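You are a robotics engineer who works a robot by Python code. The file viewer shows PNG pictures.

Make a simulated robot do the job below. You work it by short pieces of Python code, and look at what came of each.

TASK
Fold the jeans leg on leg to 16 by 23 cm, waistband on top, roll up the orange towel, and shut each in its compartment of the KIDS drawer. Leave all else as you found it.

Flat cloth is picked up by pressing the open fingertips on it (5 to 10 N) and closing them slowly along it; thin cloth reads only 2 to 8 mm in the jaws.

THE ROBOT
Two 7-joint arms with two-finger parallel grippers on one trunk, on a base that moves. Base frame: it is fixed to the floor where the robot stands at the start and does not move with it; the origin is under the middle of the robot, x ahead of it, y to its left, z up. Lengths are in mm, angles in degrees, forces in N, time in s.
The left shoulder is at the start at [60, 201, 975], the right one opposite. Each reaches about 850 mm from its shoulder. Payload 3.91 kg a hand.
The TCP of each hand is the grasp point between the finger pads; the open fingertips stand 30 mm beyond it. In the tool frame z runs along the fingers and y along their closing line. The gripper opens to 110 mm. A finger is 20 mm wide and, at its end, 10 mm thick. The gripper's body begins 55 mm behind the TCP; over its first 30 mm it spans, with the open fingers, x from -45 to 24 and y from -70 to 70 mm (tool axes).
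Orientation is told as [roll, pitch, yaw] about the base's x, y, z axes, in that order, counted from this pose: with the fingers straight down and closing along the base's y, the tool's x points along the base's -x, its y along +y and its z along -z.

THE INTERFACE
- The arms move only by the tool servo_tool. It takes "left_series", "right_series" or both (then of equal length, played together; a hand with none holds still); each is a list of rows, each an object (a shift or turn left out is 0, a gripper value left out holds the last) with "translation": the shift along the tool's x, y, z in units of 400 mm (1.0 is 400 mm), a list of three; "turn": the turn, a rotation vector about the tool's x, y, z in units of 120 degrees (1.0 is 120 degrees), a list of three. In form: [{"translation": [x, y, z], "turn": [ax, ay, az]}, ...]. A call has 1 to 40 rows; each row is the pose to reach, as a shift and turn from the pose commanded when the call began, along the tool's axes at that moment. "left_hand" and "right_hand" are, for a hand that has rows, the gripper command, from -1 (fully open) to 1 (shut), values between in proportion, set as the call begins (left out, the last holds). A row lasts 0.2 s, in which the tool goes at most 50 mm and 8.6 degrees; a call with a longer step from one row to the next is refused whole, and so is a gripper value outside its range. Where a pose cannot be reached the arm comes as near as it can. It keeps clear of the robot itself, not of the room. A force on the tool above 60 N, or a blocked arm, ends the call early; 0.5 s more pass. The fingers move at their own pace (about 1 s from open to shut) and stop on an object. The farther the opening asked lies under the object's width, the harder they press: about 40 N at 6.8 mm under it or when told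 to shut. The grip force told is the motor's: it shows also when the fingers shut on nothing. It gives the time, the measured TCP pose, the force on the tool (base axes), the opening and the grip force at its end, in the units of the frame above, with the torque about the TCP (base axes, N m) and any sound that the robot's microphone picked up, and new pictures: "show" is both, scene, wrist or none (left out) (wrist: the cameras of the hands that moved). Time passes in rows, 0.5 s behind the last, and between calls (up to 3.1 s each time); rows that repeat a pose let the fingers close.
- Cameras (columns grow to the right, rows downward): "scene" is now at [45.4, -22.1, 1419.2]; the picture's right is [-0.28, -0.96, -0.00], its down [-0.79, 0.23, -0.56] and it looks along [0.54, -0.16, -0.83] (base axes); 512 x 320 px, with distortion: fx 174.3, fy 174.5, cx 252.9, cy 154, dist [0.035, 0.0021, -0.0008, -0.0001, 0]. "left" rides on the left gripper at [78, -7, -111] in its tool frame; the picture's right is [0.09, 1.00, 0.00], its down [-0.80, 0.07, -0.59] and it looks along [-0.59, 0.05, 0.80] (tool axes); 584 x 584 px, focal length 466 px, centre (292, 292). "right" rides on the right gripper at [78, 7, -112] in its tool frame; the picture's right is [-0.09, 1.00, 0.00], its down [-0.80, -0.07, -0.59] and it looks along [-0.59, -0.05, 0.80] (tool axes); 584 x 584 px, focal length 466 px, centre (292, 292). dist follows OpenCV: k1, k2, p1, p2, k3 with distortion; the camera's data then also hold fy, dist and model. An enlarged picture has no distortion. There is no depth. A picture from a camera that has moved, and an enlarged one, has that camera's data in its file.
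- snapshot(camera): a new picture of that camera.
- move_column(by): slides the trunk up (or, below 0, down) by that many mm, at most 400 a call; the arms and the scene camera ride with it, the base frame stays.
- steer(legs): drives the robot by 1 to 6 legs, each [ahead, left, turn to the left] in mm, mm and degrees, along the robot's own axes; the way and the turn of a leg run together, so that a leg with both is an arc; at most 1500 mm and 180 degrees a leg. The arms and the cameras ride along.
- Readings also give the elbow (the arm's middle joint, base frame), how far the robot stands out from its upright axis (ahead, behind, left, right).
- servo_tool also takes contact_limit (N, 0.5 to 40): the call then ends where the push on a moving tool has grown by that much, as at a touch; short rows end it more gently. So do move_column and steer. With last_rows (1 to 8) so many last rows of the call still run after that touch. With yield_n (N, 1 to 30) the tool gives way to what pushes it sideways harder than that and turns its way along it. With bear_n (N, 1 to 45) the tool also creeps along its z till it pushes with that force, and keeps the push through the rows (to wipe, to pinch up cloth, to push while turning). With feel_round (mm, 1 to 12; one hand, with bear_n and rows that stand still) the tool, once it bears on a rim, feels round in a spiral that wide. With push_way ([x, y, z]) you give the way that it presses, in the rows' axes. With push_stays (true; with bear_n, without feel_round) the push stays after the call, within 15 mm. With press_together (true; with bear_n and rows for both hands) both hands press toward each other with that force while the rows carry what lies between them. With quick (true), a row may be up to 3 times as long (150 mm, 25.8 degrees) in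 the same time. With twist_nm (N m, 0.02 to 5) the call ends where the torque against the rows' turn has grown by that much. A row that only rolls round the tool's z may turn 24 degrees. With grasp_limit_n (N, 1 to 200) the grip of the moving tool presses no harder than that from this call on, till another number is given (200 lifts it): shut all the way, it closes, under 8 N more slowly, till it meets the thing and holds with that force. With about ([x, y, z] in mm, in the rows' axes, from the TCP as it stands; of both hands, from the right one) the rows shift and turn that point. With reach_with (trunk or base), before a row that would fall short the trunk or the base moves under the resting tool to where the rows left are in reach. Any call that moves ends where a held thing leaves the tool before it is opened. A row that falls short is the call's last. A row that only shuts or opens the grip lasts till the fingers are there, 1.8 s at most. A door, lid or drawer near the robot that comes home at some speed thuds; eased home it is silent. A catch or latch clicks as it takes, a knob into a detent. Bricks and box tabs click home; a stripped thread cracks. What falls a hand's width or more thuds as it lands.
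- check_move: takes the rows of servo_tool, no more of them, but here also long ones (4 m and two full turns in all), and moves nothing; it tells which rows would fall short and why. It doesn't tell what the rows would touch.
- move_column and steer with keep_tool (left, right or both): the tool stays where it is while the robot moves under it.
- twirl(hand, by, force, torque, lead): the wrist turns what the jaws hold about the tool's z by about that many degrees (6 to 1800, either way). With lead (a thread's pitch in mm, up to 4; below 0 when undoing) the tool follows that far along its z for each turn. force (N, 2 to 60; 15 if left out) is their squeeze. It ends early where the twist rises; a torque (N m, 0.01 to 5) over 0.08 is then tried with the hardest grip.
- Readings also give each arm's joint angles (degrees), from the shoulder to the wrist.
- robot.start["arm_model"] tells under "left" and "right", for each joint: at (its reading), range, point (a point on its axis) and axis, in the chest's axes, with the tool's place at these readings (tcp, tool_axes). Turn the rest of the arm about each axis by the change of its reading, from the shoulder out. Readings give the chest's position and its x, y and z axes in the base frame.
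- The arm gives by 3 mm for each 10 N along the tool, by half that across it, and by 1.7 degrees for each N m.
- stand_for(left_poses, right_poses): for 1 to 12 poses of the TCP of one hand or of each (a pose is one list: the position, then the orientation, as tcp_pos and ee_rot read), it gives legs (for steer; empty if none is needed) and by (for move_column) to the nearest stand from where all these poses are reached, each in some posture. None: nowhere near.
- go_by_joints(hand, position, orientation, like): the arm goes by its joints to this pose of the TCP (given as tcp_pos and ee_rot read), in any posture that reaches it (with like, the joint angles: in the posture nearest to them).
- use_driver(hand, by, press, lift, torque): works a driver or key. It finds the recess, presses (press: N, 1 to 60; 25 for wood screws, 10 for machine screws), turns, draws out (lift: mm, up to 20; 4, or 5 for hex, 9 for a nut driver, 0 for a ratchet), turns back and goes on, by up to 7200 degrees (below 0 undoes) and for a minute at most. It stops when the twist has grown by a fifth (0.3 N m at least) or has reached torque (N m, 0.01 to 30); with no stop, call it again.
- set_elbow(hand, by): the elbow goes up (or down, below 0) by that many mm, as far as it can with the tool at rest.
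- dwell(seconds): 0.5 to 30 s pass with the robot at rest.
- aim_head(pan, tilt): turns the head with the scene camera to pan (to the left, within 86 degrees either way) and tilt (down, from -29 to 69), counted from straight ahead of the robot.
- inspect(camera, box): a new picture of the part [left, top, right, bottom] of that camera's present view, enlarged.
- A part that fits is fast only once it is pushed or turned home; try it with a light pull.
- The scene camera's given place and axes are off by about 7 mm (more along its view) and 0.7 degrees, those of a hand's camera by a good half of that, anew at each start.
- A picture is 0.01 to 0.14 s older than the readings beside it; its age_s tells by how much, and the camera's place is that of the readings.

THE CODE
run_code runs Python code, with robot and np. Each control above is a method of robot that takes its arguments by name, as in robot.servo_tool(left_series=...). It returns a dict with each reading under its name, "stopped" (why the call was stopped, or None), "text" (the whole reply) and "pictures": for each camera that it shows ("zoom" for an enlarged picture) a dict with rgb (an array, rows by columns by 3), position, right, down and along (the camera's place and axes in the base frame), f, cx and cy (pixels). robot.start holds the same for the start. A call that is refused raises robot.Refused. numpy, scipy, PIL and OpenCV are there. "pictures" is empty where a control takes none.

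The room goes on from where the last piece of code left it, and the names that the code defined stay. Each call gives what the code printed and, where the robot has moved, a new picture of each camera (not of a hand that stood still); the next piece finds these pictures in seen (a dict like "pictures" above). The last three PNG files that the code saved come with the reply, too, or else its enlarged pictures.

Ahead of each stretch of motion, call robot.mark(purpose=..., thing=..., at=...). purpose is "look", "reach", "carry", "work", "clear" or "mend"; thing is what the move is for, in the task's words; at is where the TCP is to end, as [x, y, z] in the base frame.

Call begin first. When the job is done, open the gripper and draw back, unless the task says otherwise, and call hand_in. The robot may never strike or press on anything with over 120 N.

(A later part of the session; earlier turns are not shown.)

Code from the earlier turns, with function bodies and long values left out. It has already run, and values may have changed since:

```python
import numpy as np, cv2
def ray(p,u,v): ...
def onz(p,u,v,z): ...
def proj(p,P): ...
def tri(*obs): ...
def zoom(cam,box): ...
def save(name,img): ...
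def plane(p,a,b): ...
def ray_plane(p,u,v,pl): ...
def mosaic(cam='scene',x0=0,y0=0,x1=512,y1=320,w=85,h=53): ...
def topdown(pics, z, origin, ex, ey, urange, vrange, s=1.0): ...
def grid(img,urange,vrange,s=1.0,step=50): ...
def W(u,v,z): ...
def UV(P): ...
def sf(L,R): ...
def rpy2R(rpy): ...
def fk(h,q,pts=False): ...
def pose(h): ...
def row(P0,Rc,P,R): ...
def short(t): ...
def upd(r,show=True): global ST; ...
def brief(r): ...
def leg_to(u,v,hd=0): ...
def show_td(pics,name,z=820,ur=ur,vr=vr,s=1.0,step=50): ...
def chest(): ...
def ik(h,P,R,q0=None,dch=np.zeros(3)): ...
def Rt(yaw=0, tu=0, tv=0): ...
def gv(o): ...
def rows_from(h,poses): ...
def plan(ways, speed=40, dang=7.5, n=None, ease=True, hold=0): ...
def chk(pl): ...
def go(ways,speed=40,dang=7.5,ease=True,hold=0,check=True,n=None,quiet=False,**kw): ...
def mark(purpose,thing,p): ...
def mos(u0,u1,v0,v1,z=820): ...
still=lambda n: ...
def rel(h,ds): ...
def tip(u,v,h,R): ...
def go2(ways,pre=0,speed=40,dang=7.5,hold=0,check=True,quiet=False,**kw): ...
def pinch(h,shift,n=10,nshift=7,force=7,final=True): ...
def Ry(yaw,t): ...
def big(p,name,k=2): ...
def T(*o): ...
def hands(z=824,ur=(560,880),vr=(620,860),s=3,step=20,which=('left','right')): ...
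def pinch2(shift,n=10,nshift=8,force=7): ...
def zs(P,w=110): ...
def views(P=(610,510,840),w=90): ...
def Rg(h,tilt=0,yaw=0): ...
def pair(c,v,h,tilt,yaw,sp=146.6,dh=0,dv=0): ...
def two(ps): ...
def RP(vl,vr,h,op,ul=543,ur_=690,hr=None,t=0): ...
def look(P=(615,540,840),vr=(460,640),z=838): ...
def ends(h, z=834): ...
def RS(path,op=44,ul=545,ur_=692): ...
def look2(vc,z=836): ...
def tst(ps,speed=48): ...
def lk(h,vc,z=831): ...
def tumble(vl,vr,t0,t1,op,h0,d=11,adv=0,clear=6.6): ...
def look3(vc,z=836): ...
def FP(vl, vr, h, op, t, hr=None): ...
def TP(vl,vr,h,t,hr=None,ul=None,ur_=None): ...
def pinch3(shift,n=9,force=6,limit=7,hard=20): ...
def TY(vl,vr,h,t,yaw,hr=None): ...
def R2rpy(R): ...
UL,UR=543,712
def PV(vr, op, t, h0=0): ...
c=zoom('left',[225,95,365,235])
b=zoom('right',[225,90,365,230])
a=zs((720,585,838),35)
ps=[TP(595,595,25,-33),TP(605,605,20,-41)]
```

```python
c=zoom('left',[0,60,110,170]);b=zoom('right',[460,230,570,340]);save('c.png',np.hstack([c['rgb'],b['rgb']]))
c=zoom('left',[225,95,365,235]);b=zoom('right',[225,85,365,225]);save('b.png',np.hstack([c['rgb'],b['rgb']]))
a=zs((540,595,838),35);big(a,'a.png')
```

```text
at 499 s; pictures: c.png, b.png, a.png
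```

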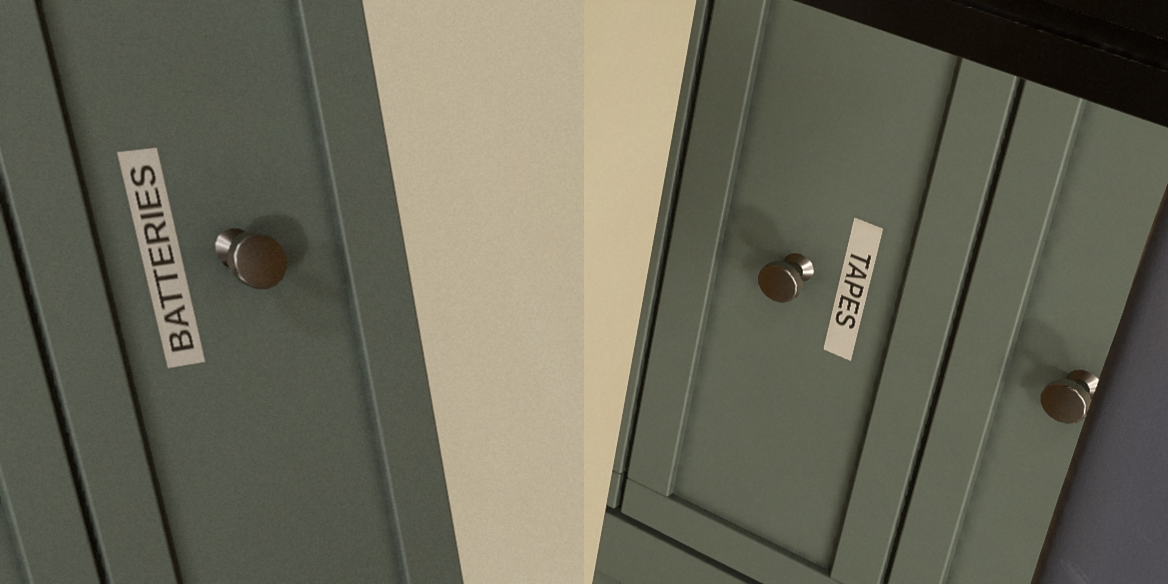

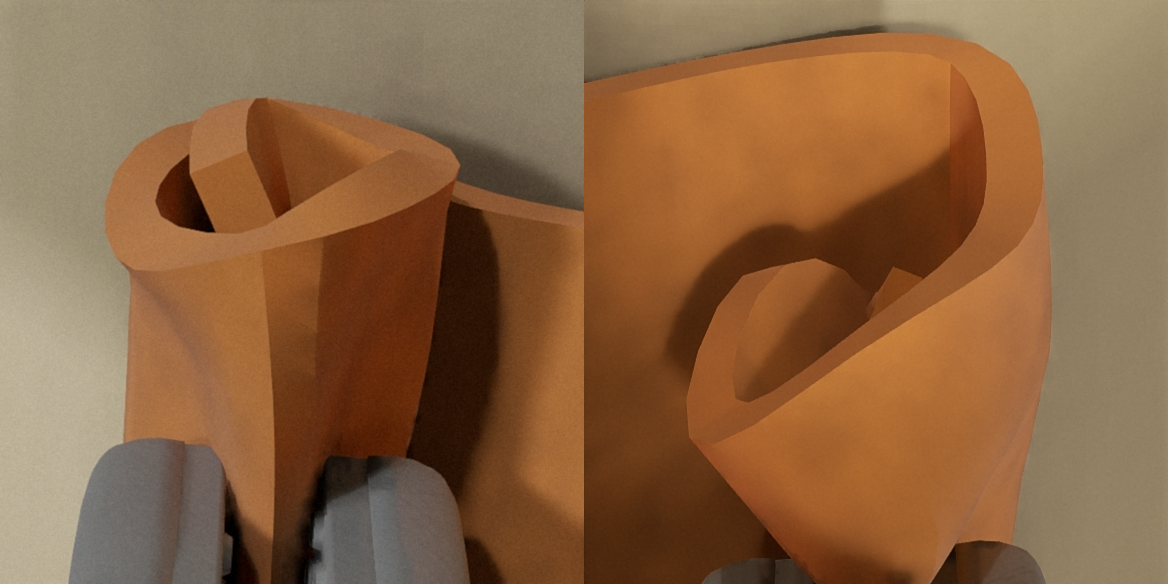

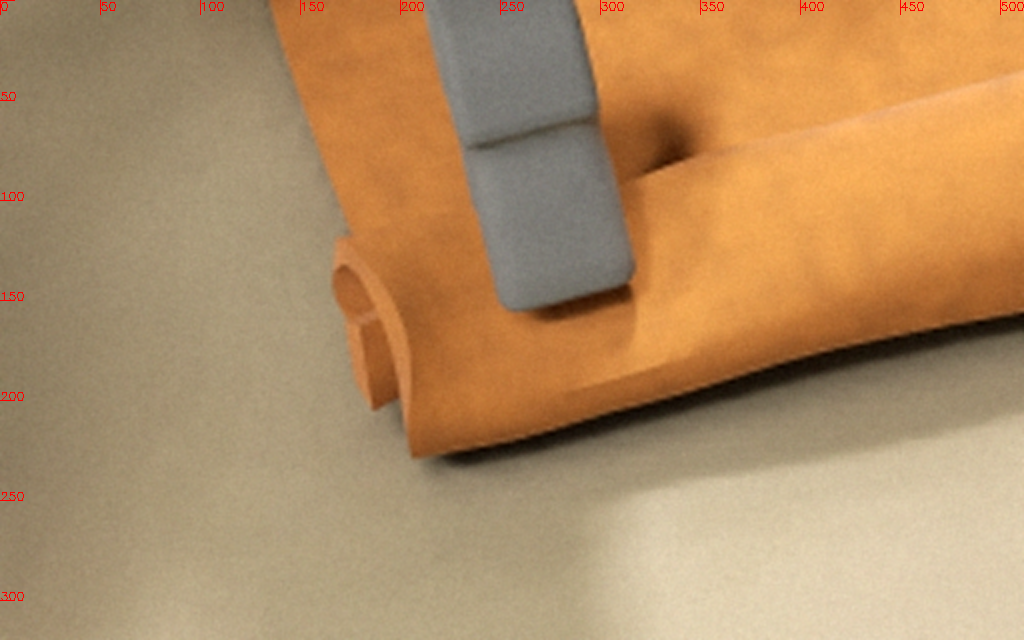

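```python
mark('work','orange towel',(UL,622,871))
go(two([TP(607,607,20.5,-14)]),speed=8,dang=8,quiet=True)
go(two([RP(605,605,20.5,32,UL,UR,t=-4)]),n=2,ease=False,hold=2,left_hand=gv(32),right_hand=gv(32),grasp_limit_n=200)
look3(600,834);print()
```

```text
rows 5 every row is in reach
rows 4 every row is in reach
t=501.4 stopped=None
 L uvz=[542.7 622.9 870. ] rpy=[ -4.3   0.  -90.2] F=[-0.1  0.  -0.3] M=[-0.02, 0.02, 0.01] open=31.9 grip=0.0 q=[-16  62  17  91 -42  50 -29]
 R uvz=[711.4 623.9 870.9] rpy=[ 3.8  0.4 90.4] F=[-0.3 -0.1  0.1] M=[-0.03, -0.01, 0.01] open=31.9 grip=0.0 q=[ 14  45  17 106 -49  45 -51]
 base uv=[509.6 186.1] hd=-0.0 chest z=1105
at 501 s; pictures: scene, right, left, a.png, b.png, td2.png
```

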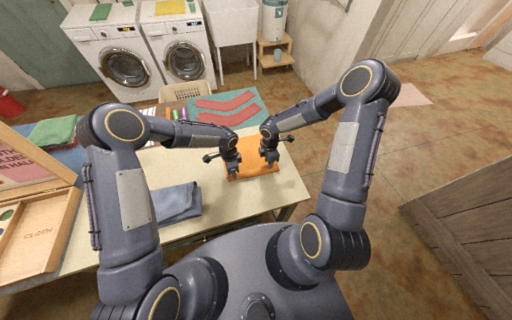

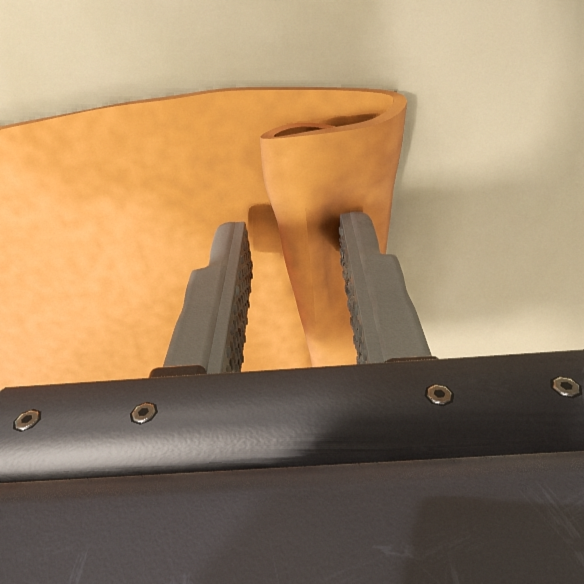

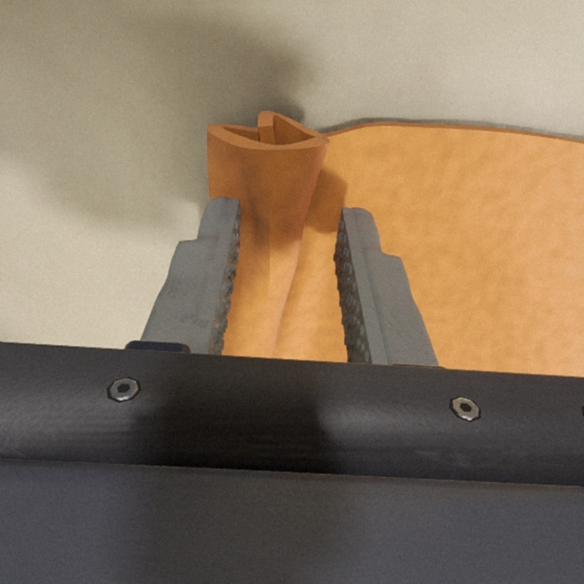

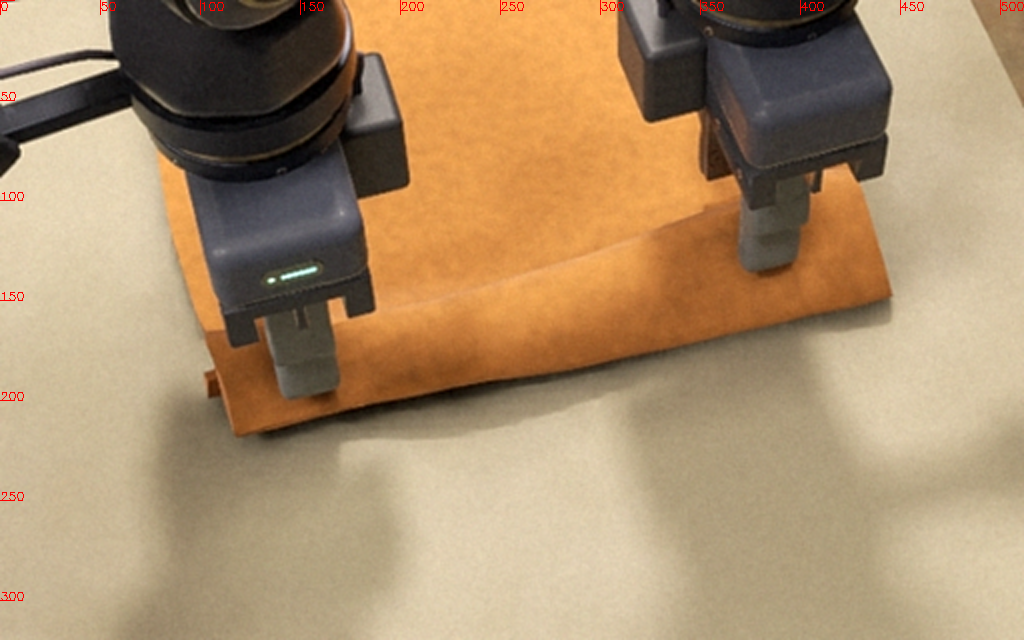

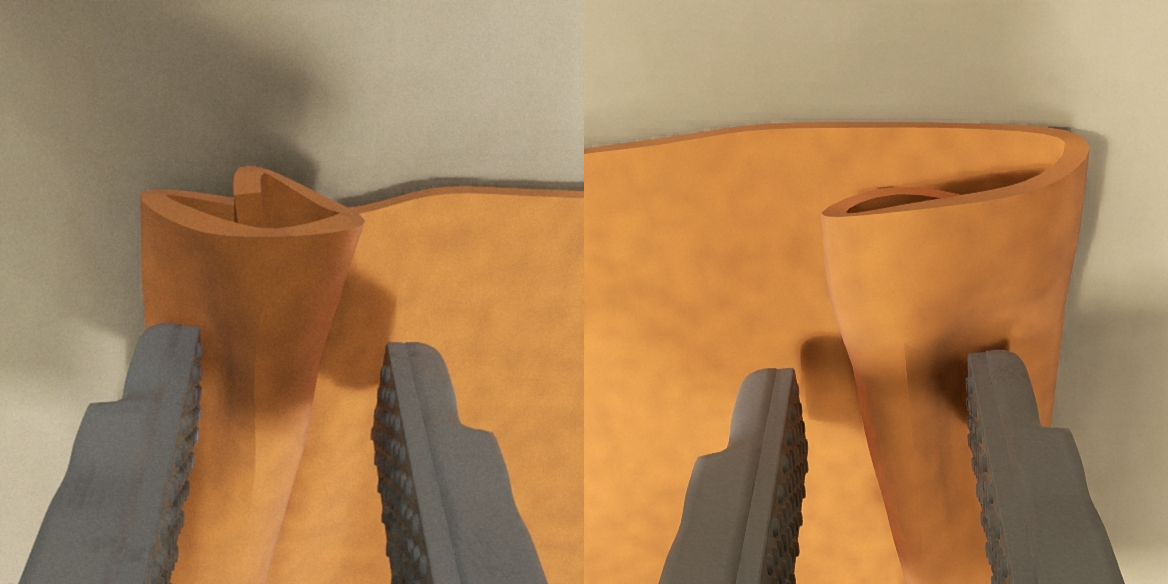

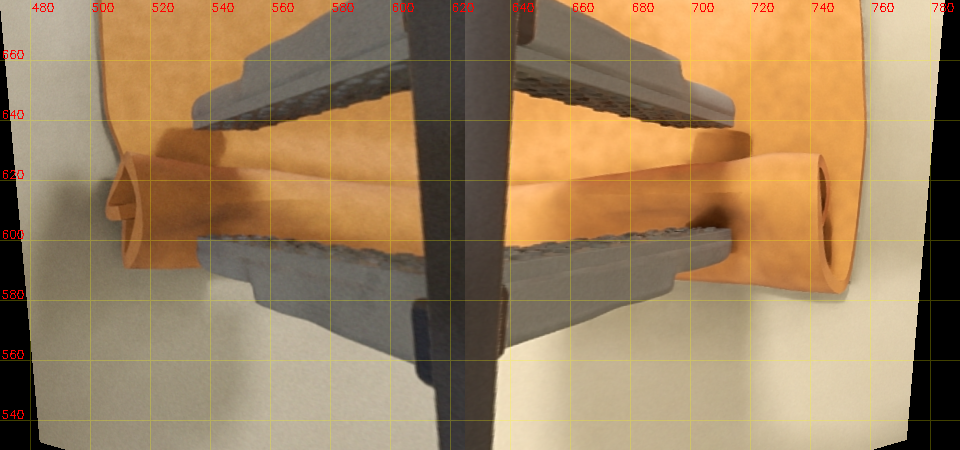

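```python
mark('work','orange towel',(UL,646,873))
ps=[RP(vl,vr,h,32,UL,UR,t=-4) for vl,vr,h in [(616,616,22),(630,629,22.5)]]
go(two(ps),speed=6)
look3(615,836);print()
```

```text
rows 6 every row is in reach
t=503.1 stopped=None
 L uvz=[543.4 648.4 872.3] rpy=[ -3.9   0.  -90.1] F=[-0.3 -0.2  0.1] M=[-0.04, 0.02, 0.02] open=31.9 grip=0.2 q=[-15  64  18  86 -41  53 -33]
 R uvz=[712.9 647.  872.4] rpy=[ 3.8 -0.2 89.9] F=[-0.2 -0.3  0.4] M=[-0.01, -0.03, 0.01] open=31.9 grip=0.2 q=[ 14  47  18 101 -47  48 -54]
 base uv=[509.6 186.1] hd=-0.0 chest z=1105
at 503 s; pictures: scene, right, left, a.png, b.png, td2.png
```

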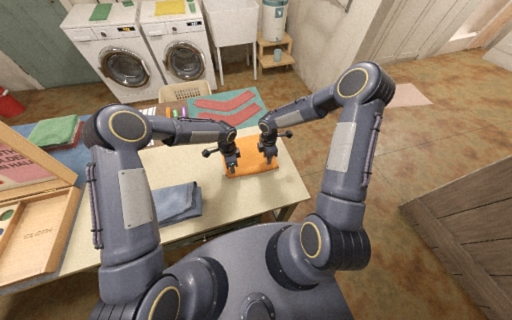

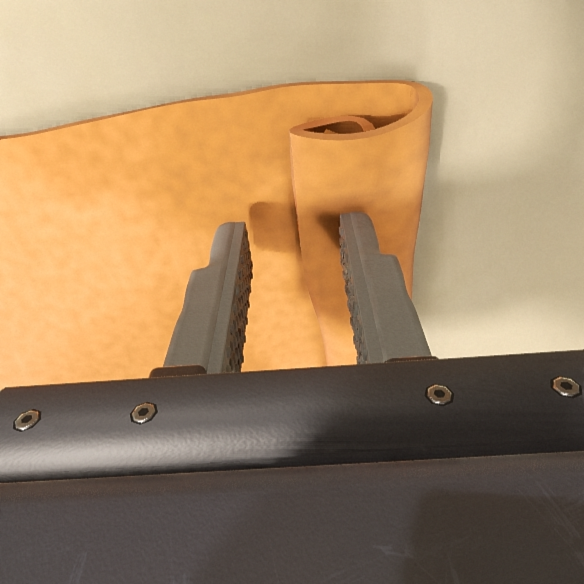

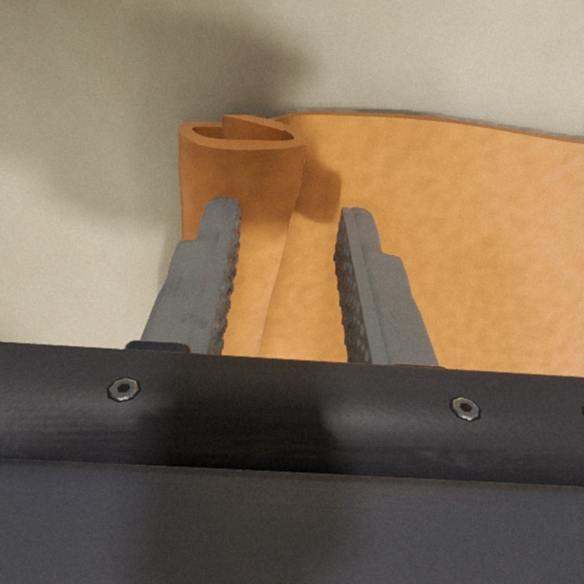

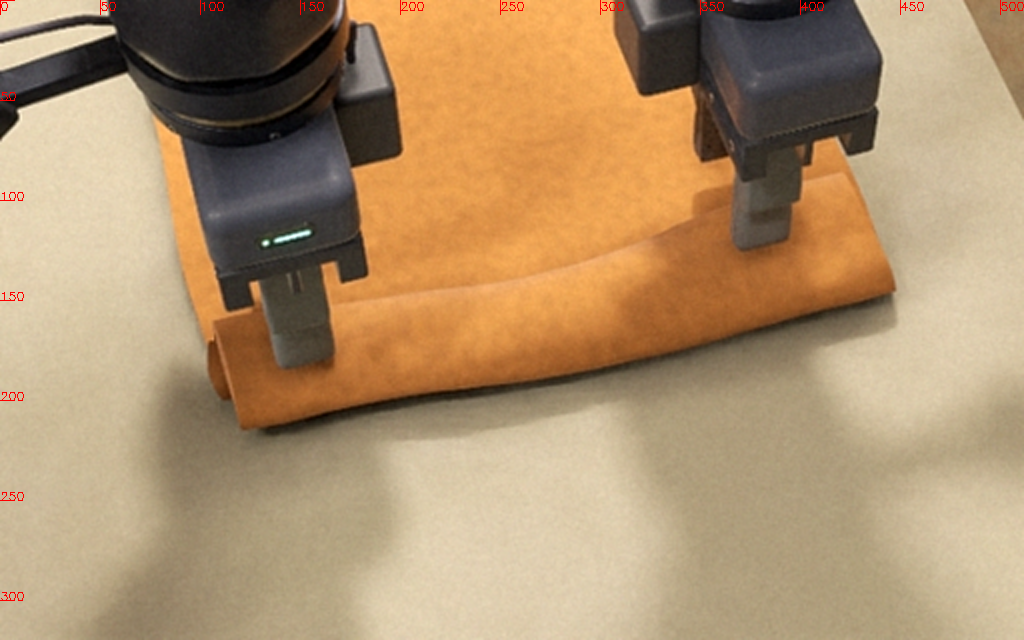

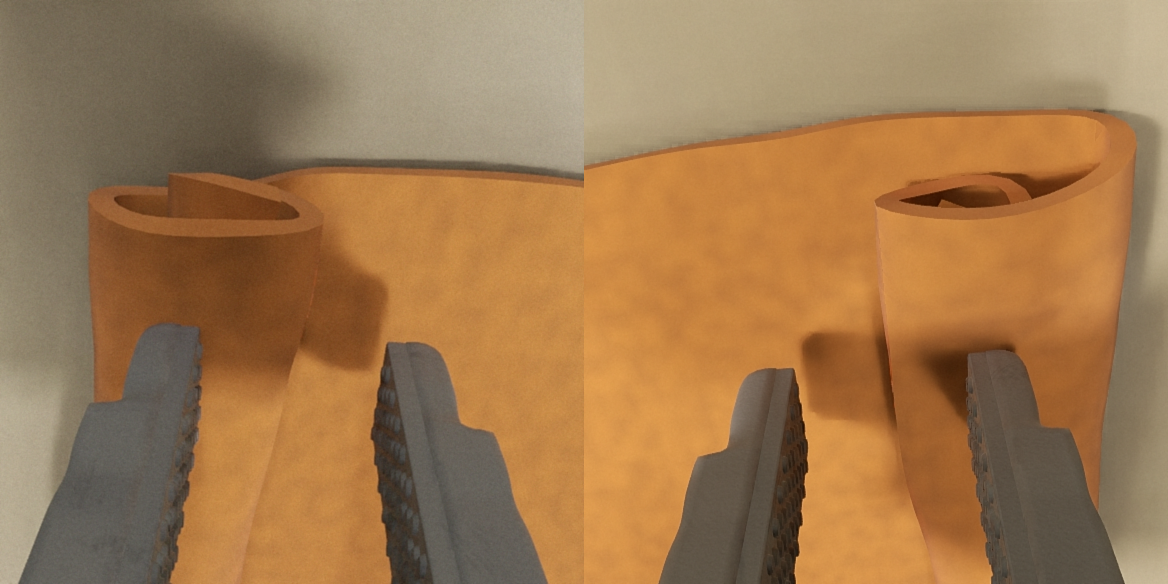

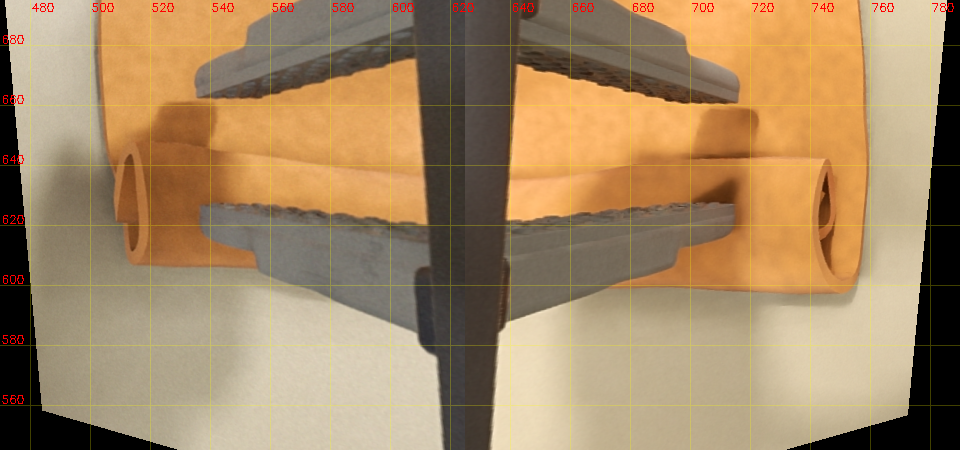

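```python
c=zoom('left',[175,90,315,230]);b=zoom('right',[285,70,435,220]);save('b.png',np.hstack([c['rgb'],b['rgb']]))
a=zs((625,740,825),190);big(a,'a.png')
a=zs((530,625,835),35);big(a,'c.png')
```

```text
at 503 s; pictures: b.png, a.png, c.png
```

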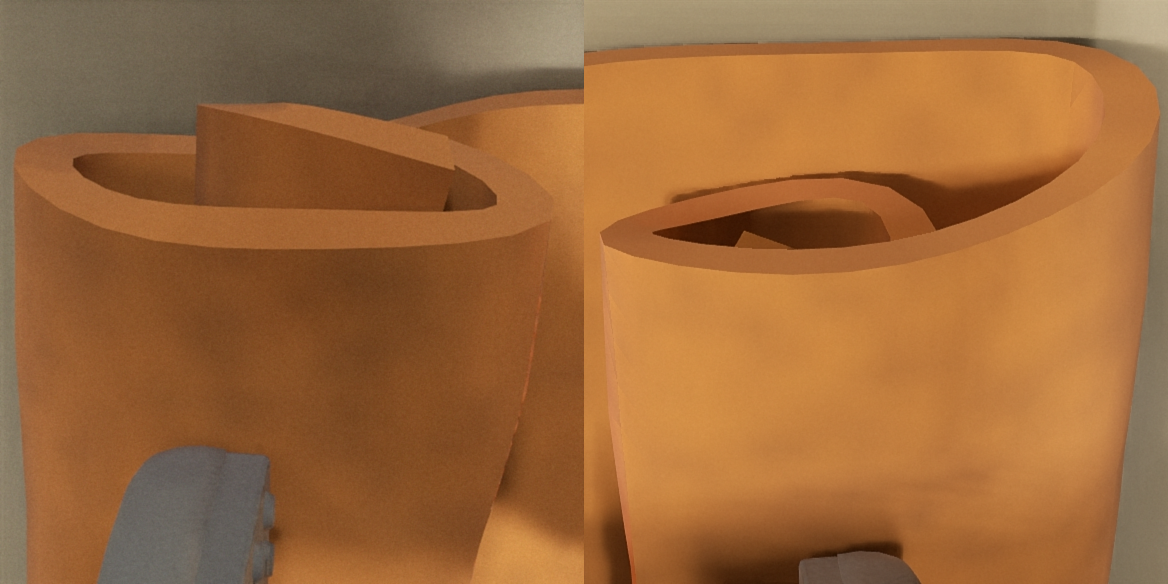

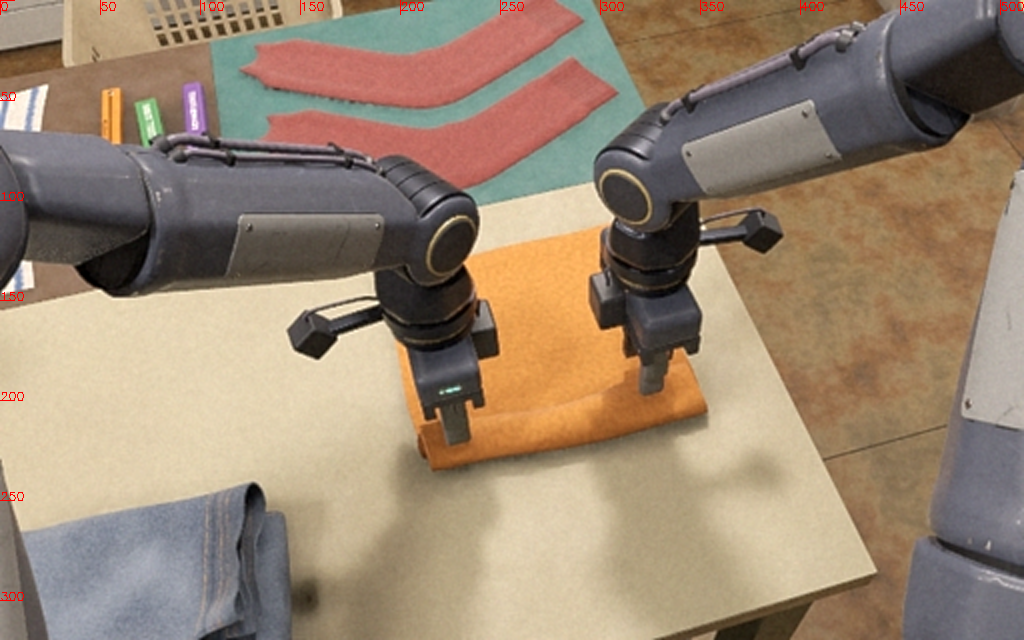

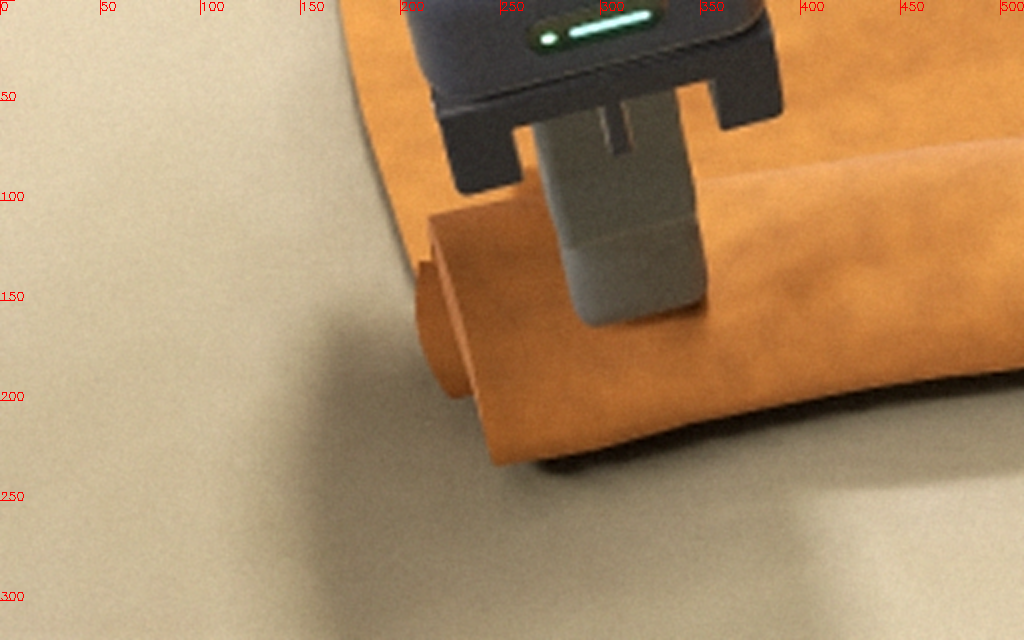

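```python
mark('work','orange towel',(UL,670,873))
ps=[RP(vl,vr,h,32,UL,UR,t=-4) for vl,vr,h in [(641,640,22),(653,652,23)]]
go(two(ps),speed=6)
look3(630,836);print()
```

```text
rows 5 every row is in reach
t=505.0 stopped=None
 L uvz=[542.9 670.8 872.9] rpy=[ -4.    0.  -89.7] F=[0.2 0.2 0. ] M=[0.03, 0.03, 0.01] open=31.9 grip=0.1 q=[-14  66  19  81 -42  56 -35]
 R uvz=[711.9 670.6 872.9] rpy=[ 4.5  0.1 89.9] F=[-0.  -0.1  0.1] M=[-0.02, 0.0, 0.01] open=31.9 grip=0.0 q=[ 15  50  19  95 -47  52 -56]
 base uv=[509.6 186.1] hd=-0.0 chest z=1105
at 505 s; pictures: scene, right, left, a.png, b.png, td2.png
```

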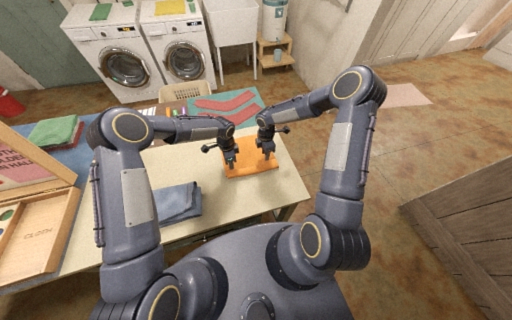

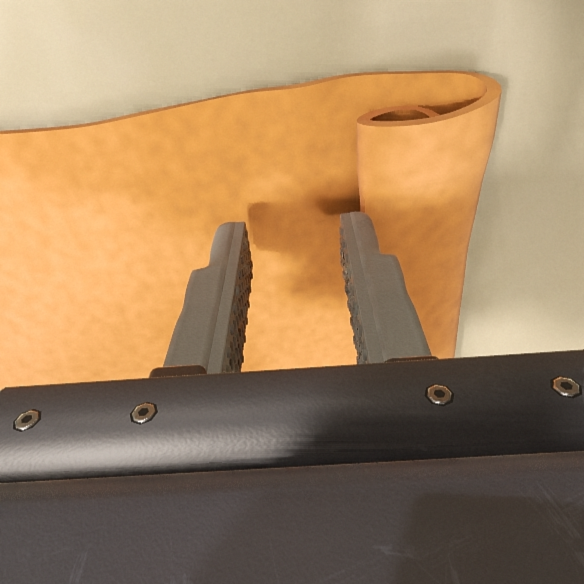

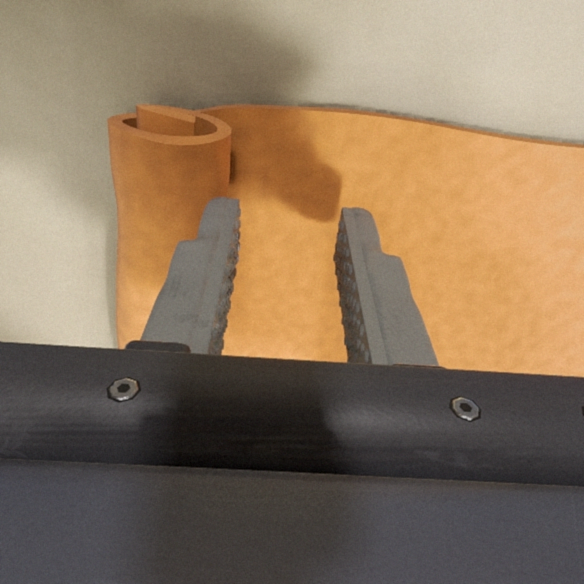

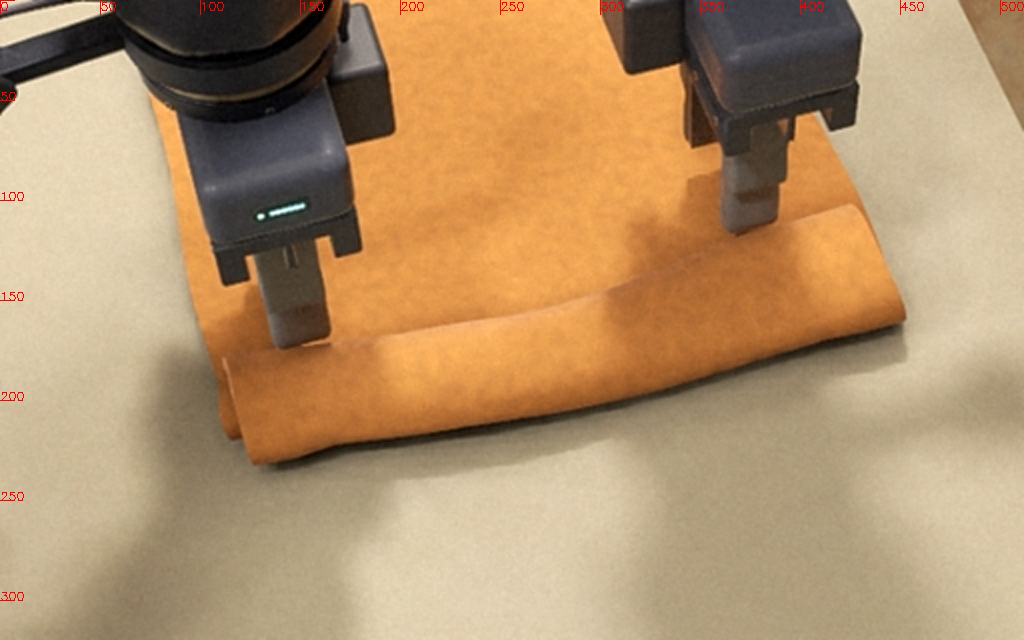

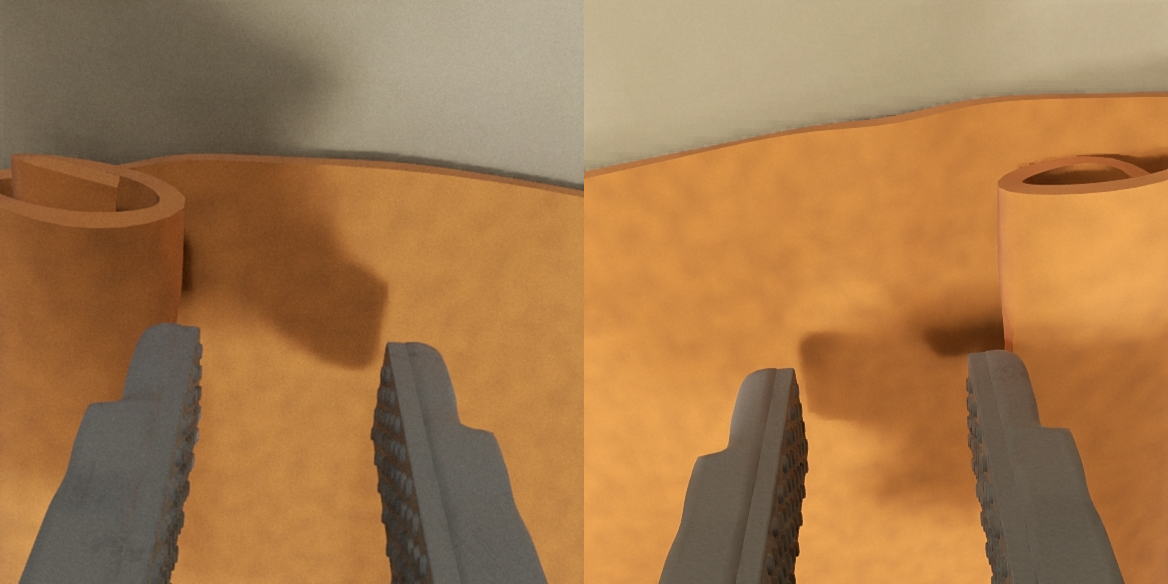

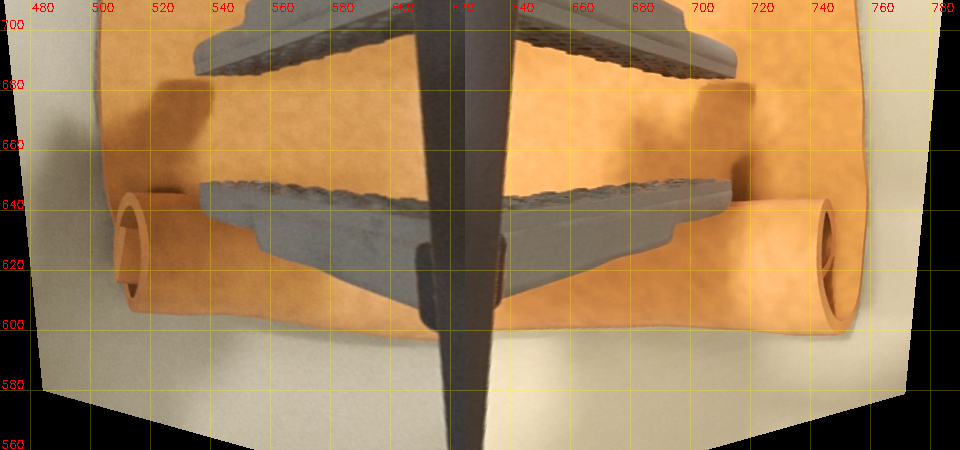

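```python
UL,UR=561,700
mark('reach','orange towel',(UL,619,869))
ps=[TP(668,668,34,-3,ul=546,ur_=710),TP(645,645,39,-1,ul=555,ur_=704),TP(620,620,33,0),TP(619,619,19,0)]
go(two(ps),speed=16,left_hand=gv(12),right_hand=gv(12))
look3(625,834);print()
```

```text
rows 6 every row is in reach
t=507.1 stopped=None
 L uvz=[561.  618.6 869.8] rpy=[ -0.1  -0.1 -90. ] F=[0. 0. 1.] M=[-0.02, 0.05, 0.0] open=11.9 grip=0.1 q=[-20  62  16  93 -46  47 -23]
 R uvz=[699.9 618.3 868.9] rpy=[-0.4  0.  89.9] F=[-0.5 -0.3  0.8] M=[-0.03, -0.02, 0.01] open=11.9 grip=0.1 q=[ 12  44  15 111 -54  39 -44]
 base uv=[509.6 186.1] hd=-0.0 chest z=1105
at 507 s; pictures: scene, right, left, a.png, b.png, td2.png
```

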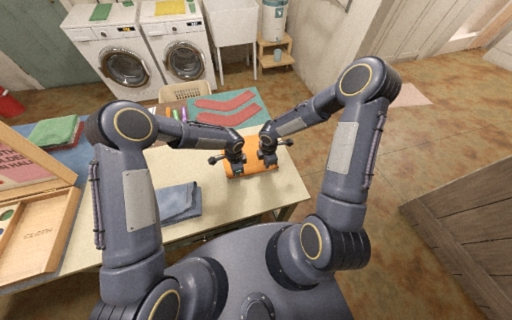

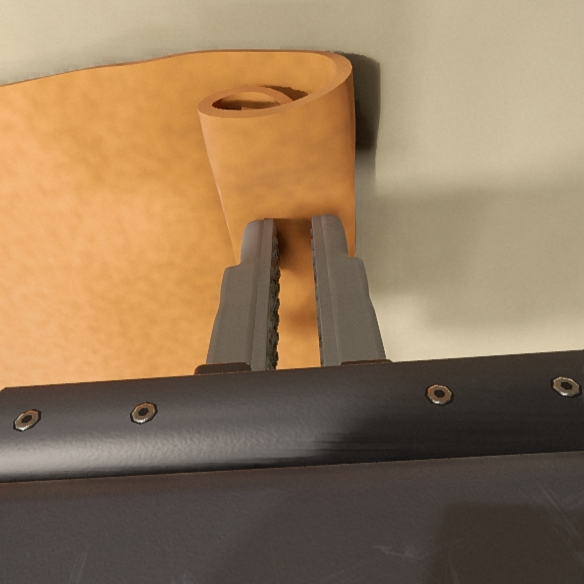

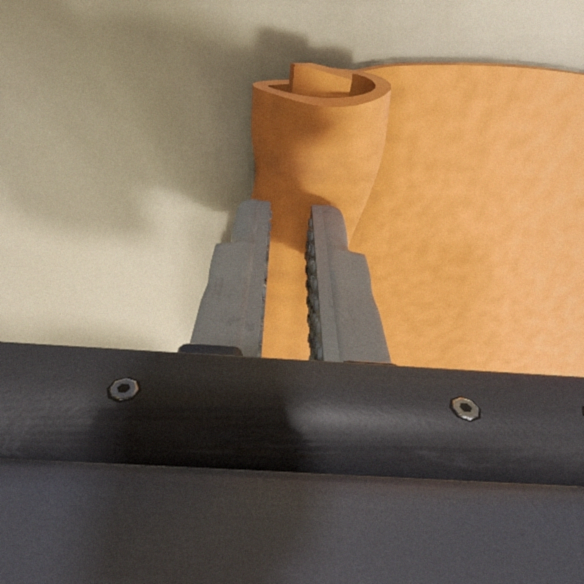

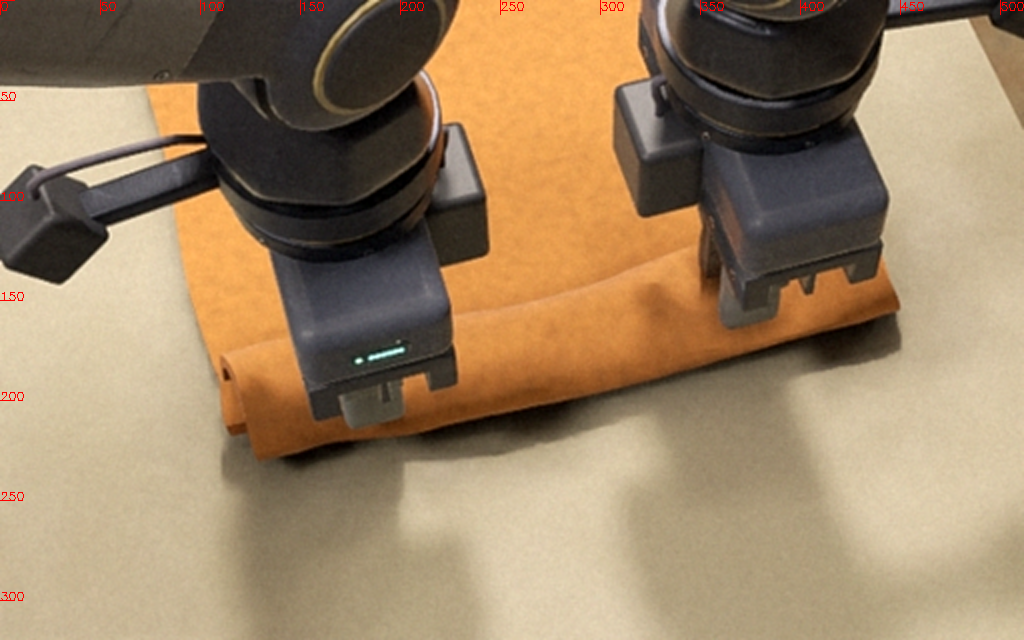

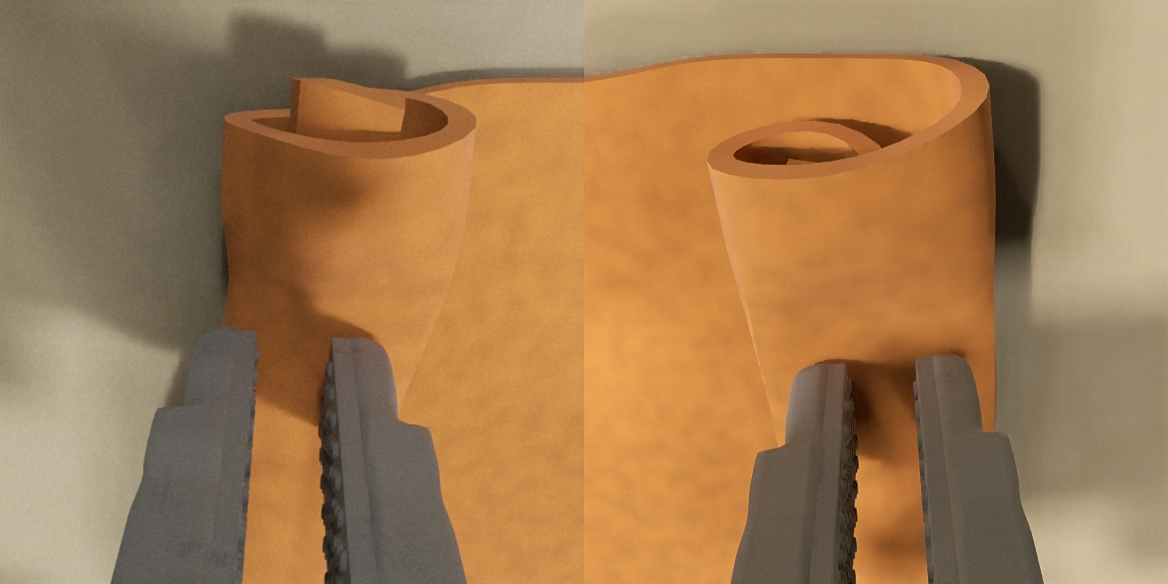

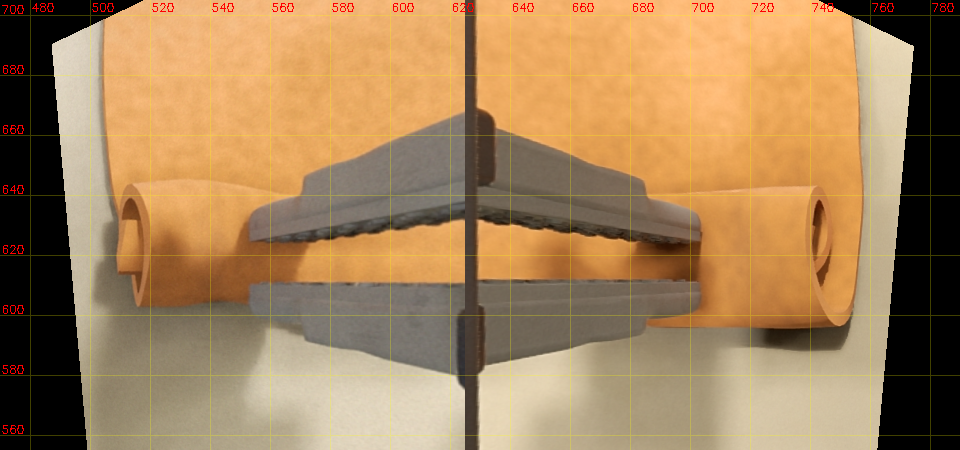

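```python
mark('work','orange towel',(UL,655,874))
ps=[TP(631,631,20,0),TP(643,643,22,0),TP(655,655,24,0)]
go(two(ps),speed=6)
look3(640,836);print()
```

```text
rows 8 every row is in reach
t=509.0 stopped=None
 L uvz=[561.1 655.7 872.7] rpy=[ -0.2   0.  -90. ] F=[ 0.  -0.2  0.1] M=[0.02, 0.0, 0.0] open=11.9 grip=0.1 q=[-18  64  17  85 -44  51 -29]
 R uvz=[699.8 655.  873.5] rpy=[ 0.2 -0.3 89.8] F=[-0.1 -0.1  0.2] M=[-0.03, 0.0, 0.01] open=11.9 grip=0.1 q=[ 13  47  17 102 -50  44 -50]
 base uv=[509.6 186.1] hd=-0.0 chest z=1105
at 509 s; pictures: scene, right, left, a.png, b.png, td2.png
```

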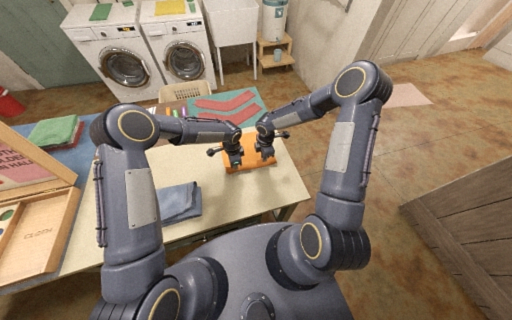

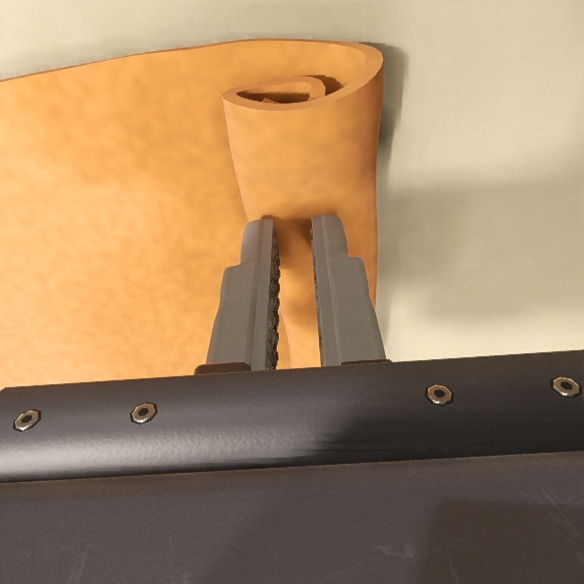

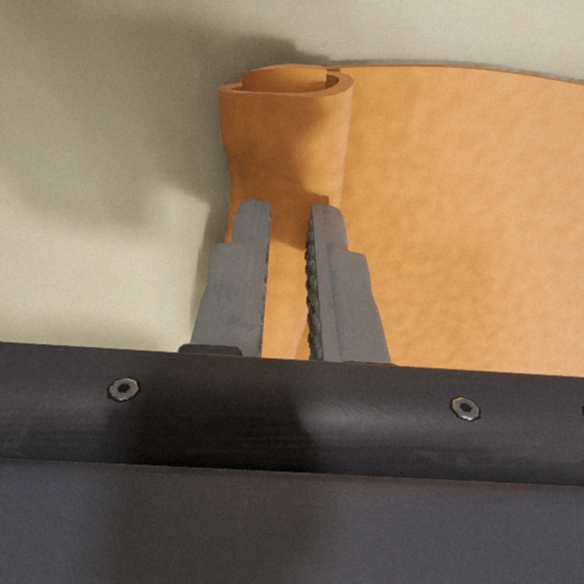

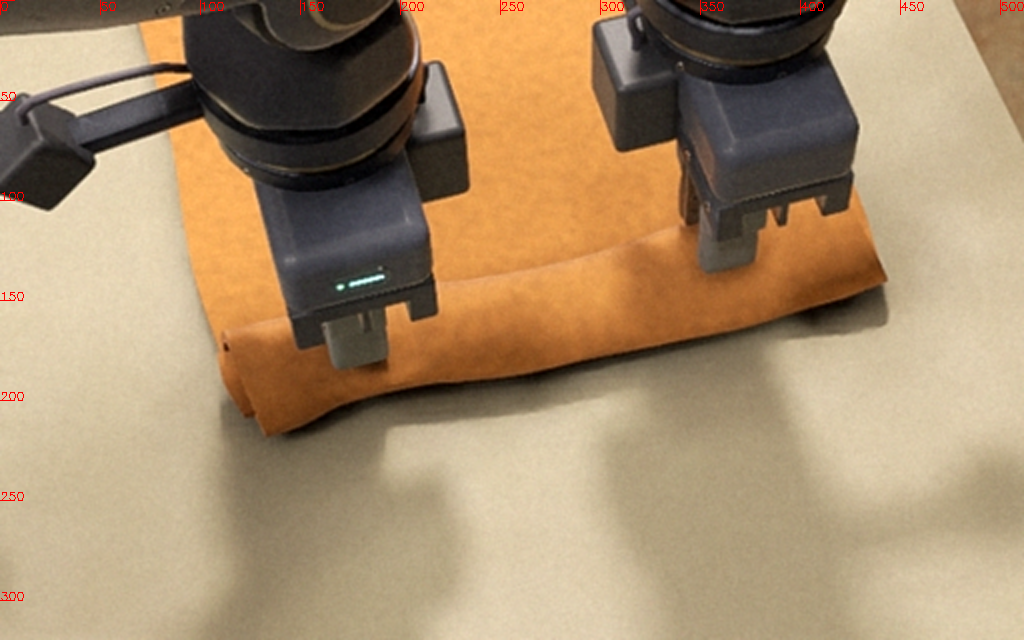

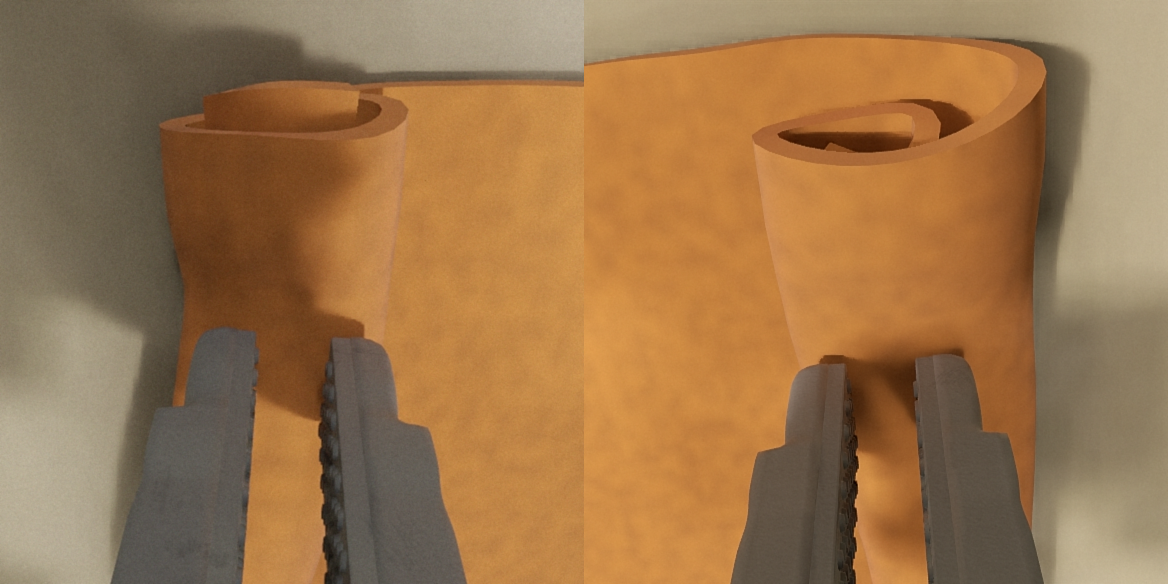

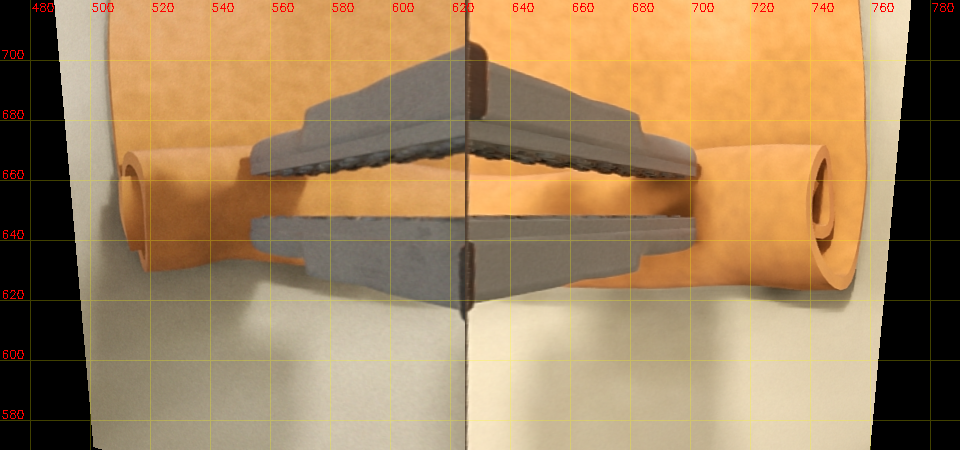

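```python
mark('work','orange towel',(UL,630,857))
go(two([TP(654,654,37,0)]),speed=10,quiet=True)
ps=[TP(643,643,37,0,ul=556,ur_=703),TP(640,640,24,0,ul=555,ur_=704),TP(640,640,7.5,0,ul=555,ur_=704)]
go2(two(ps),pre=2,speed=14,left_hand=gv(76),right_hand=gv(76))
UL,UR=555,704
look3(640,834);print()
```

```text
rows 3 every row is in reach
rows 6 every row is in reach
t=512.6 stopped=None
 L uvz=[555.2 639.7 858. ] rpy=[  0.2   0.1 -90. ] F=[ 0.2 -0.1  0.1] M=[0.04, 0.01, 0.02] open=76.0 grip=0.1 q=[-19  64  15  89 -46  47 -26]
 R uvz=[704.3 639.9 857.5] rpy=[ 0.2  0.2 89.9] F=[-0.1 -0.1  0.4] M=[-0.02, 0.0, 0.01] open=75.7 grip=0.0 q=[ 12  48  15 105 -53  41 -47]
 base uv=[509.6 186.1] hd=-0.0 chest z=1105
at 513 s; pictures: scene, right, left, a.png, b.png, td2.png
```

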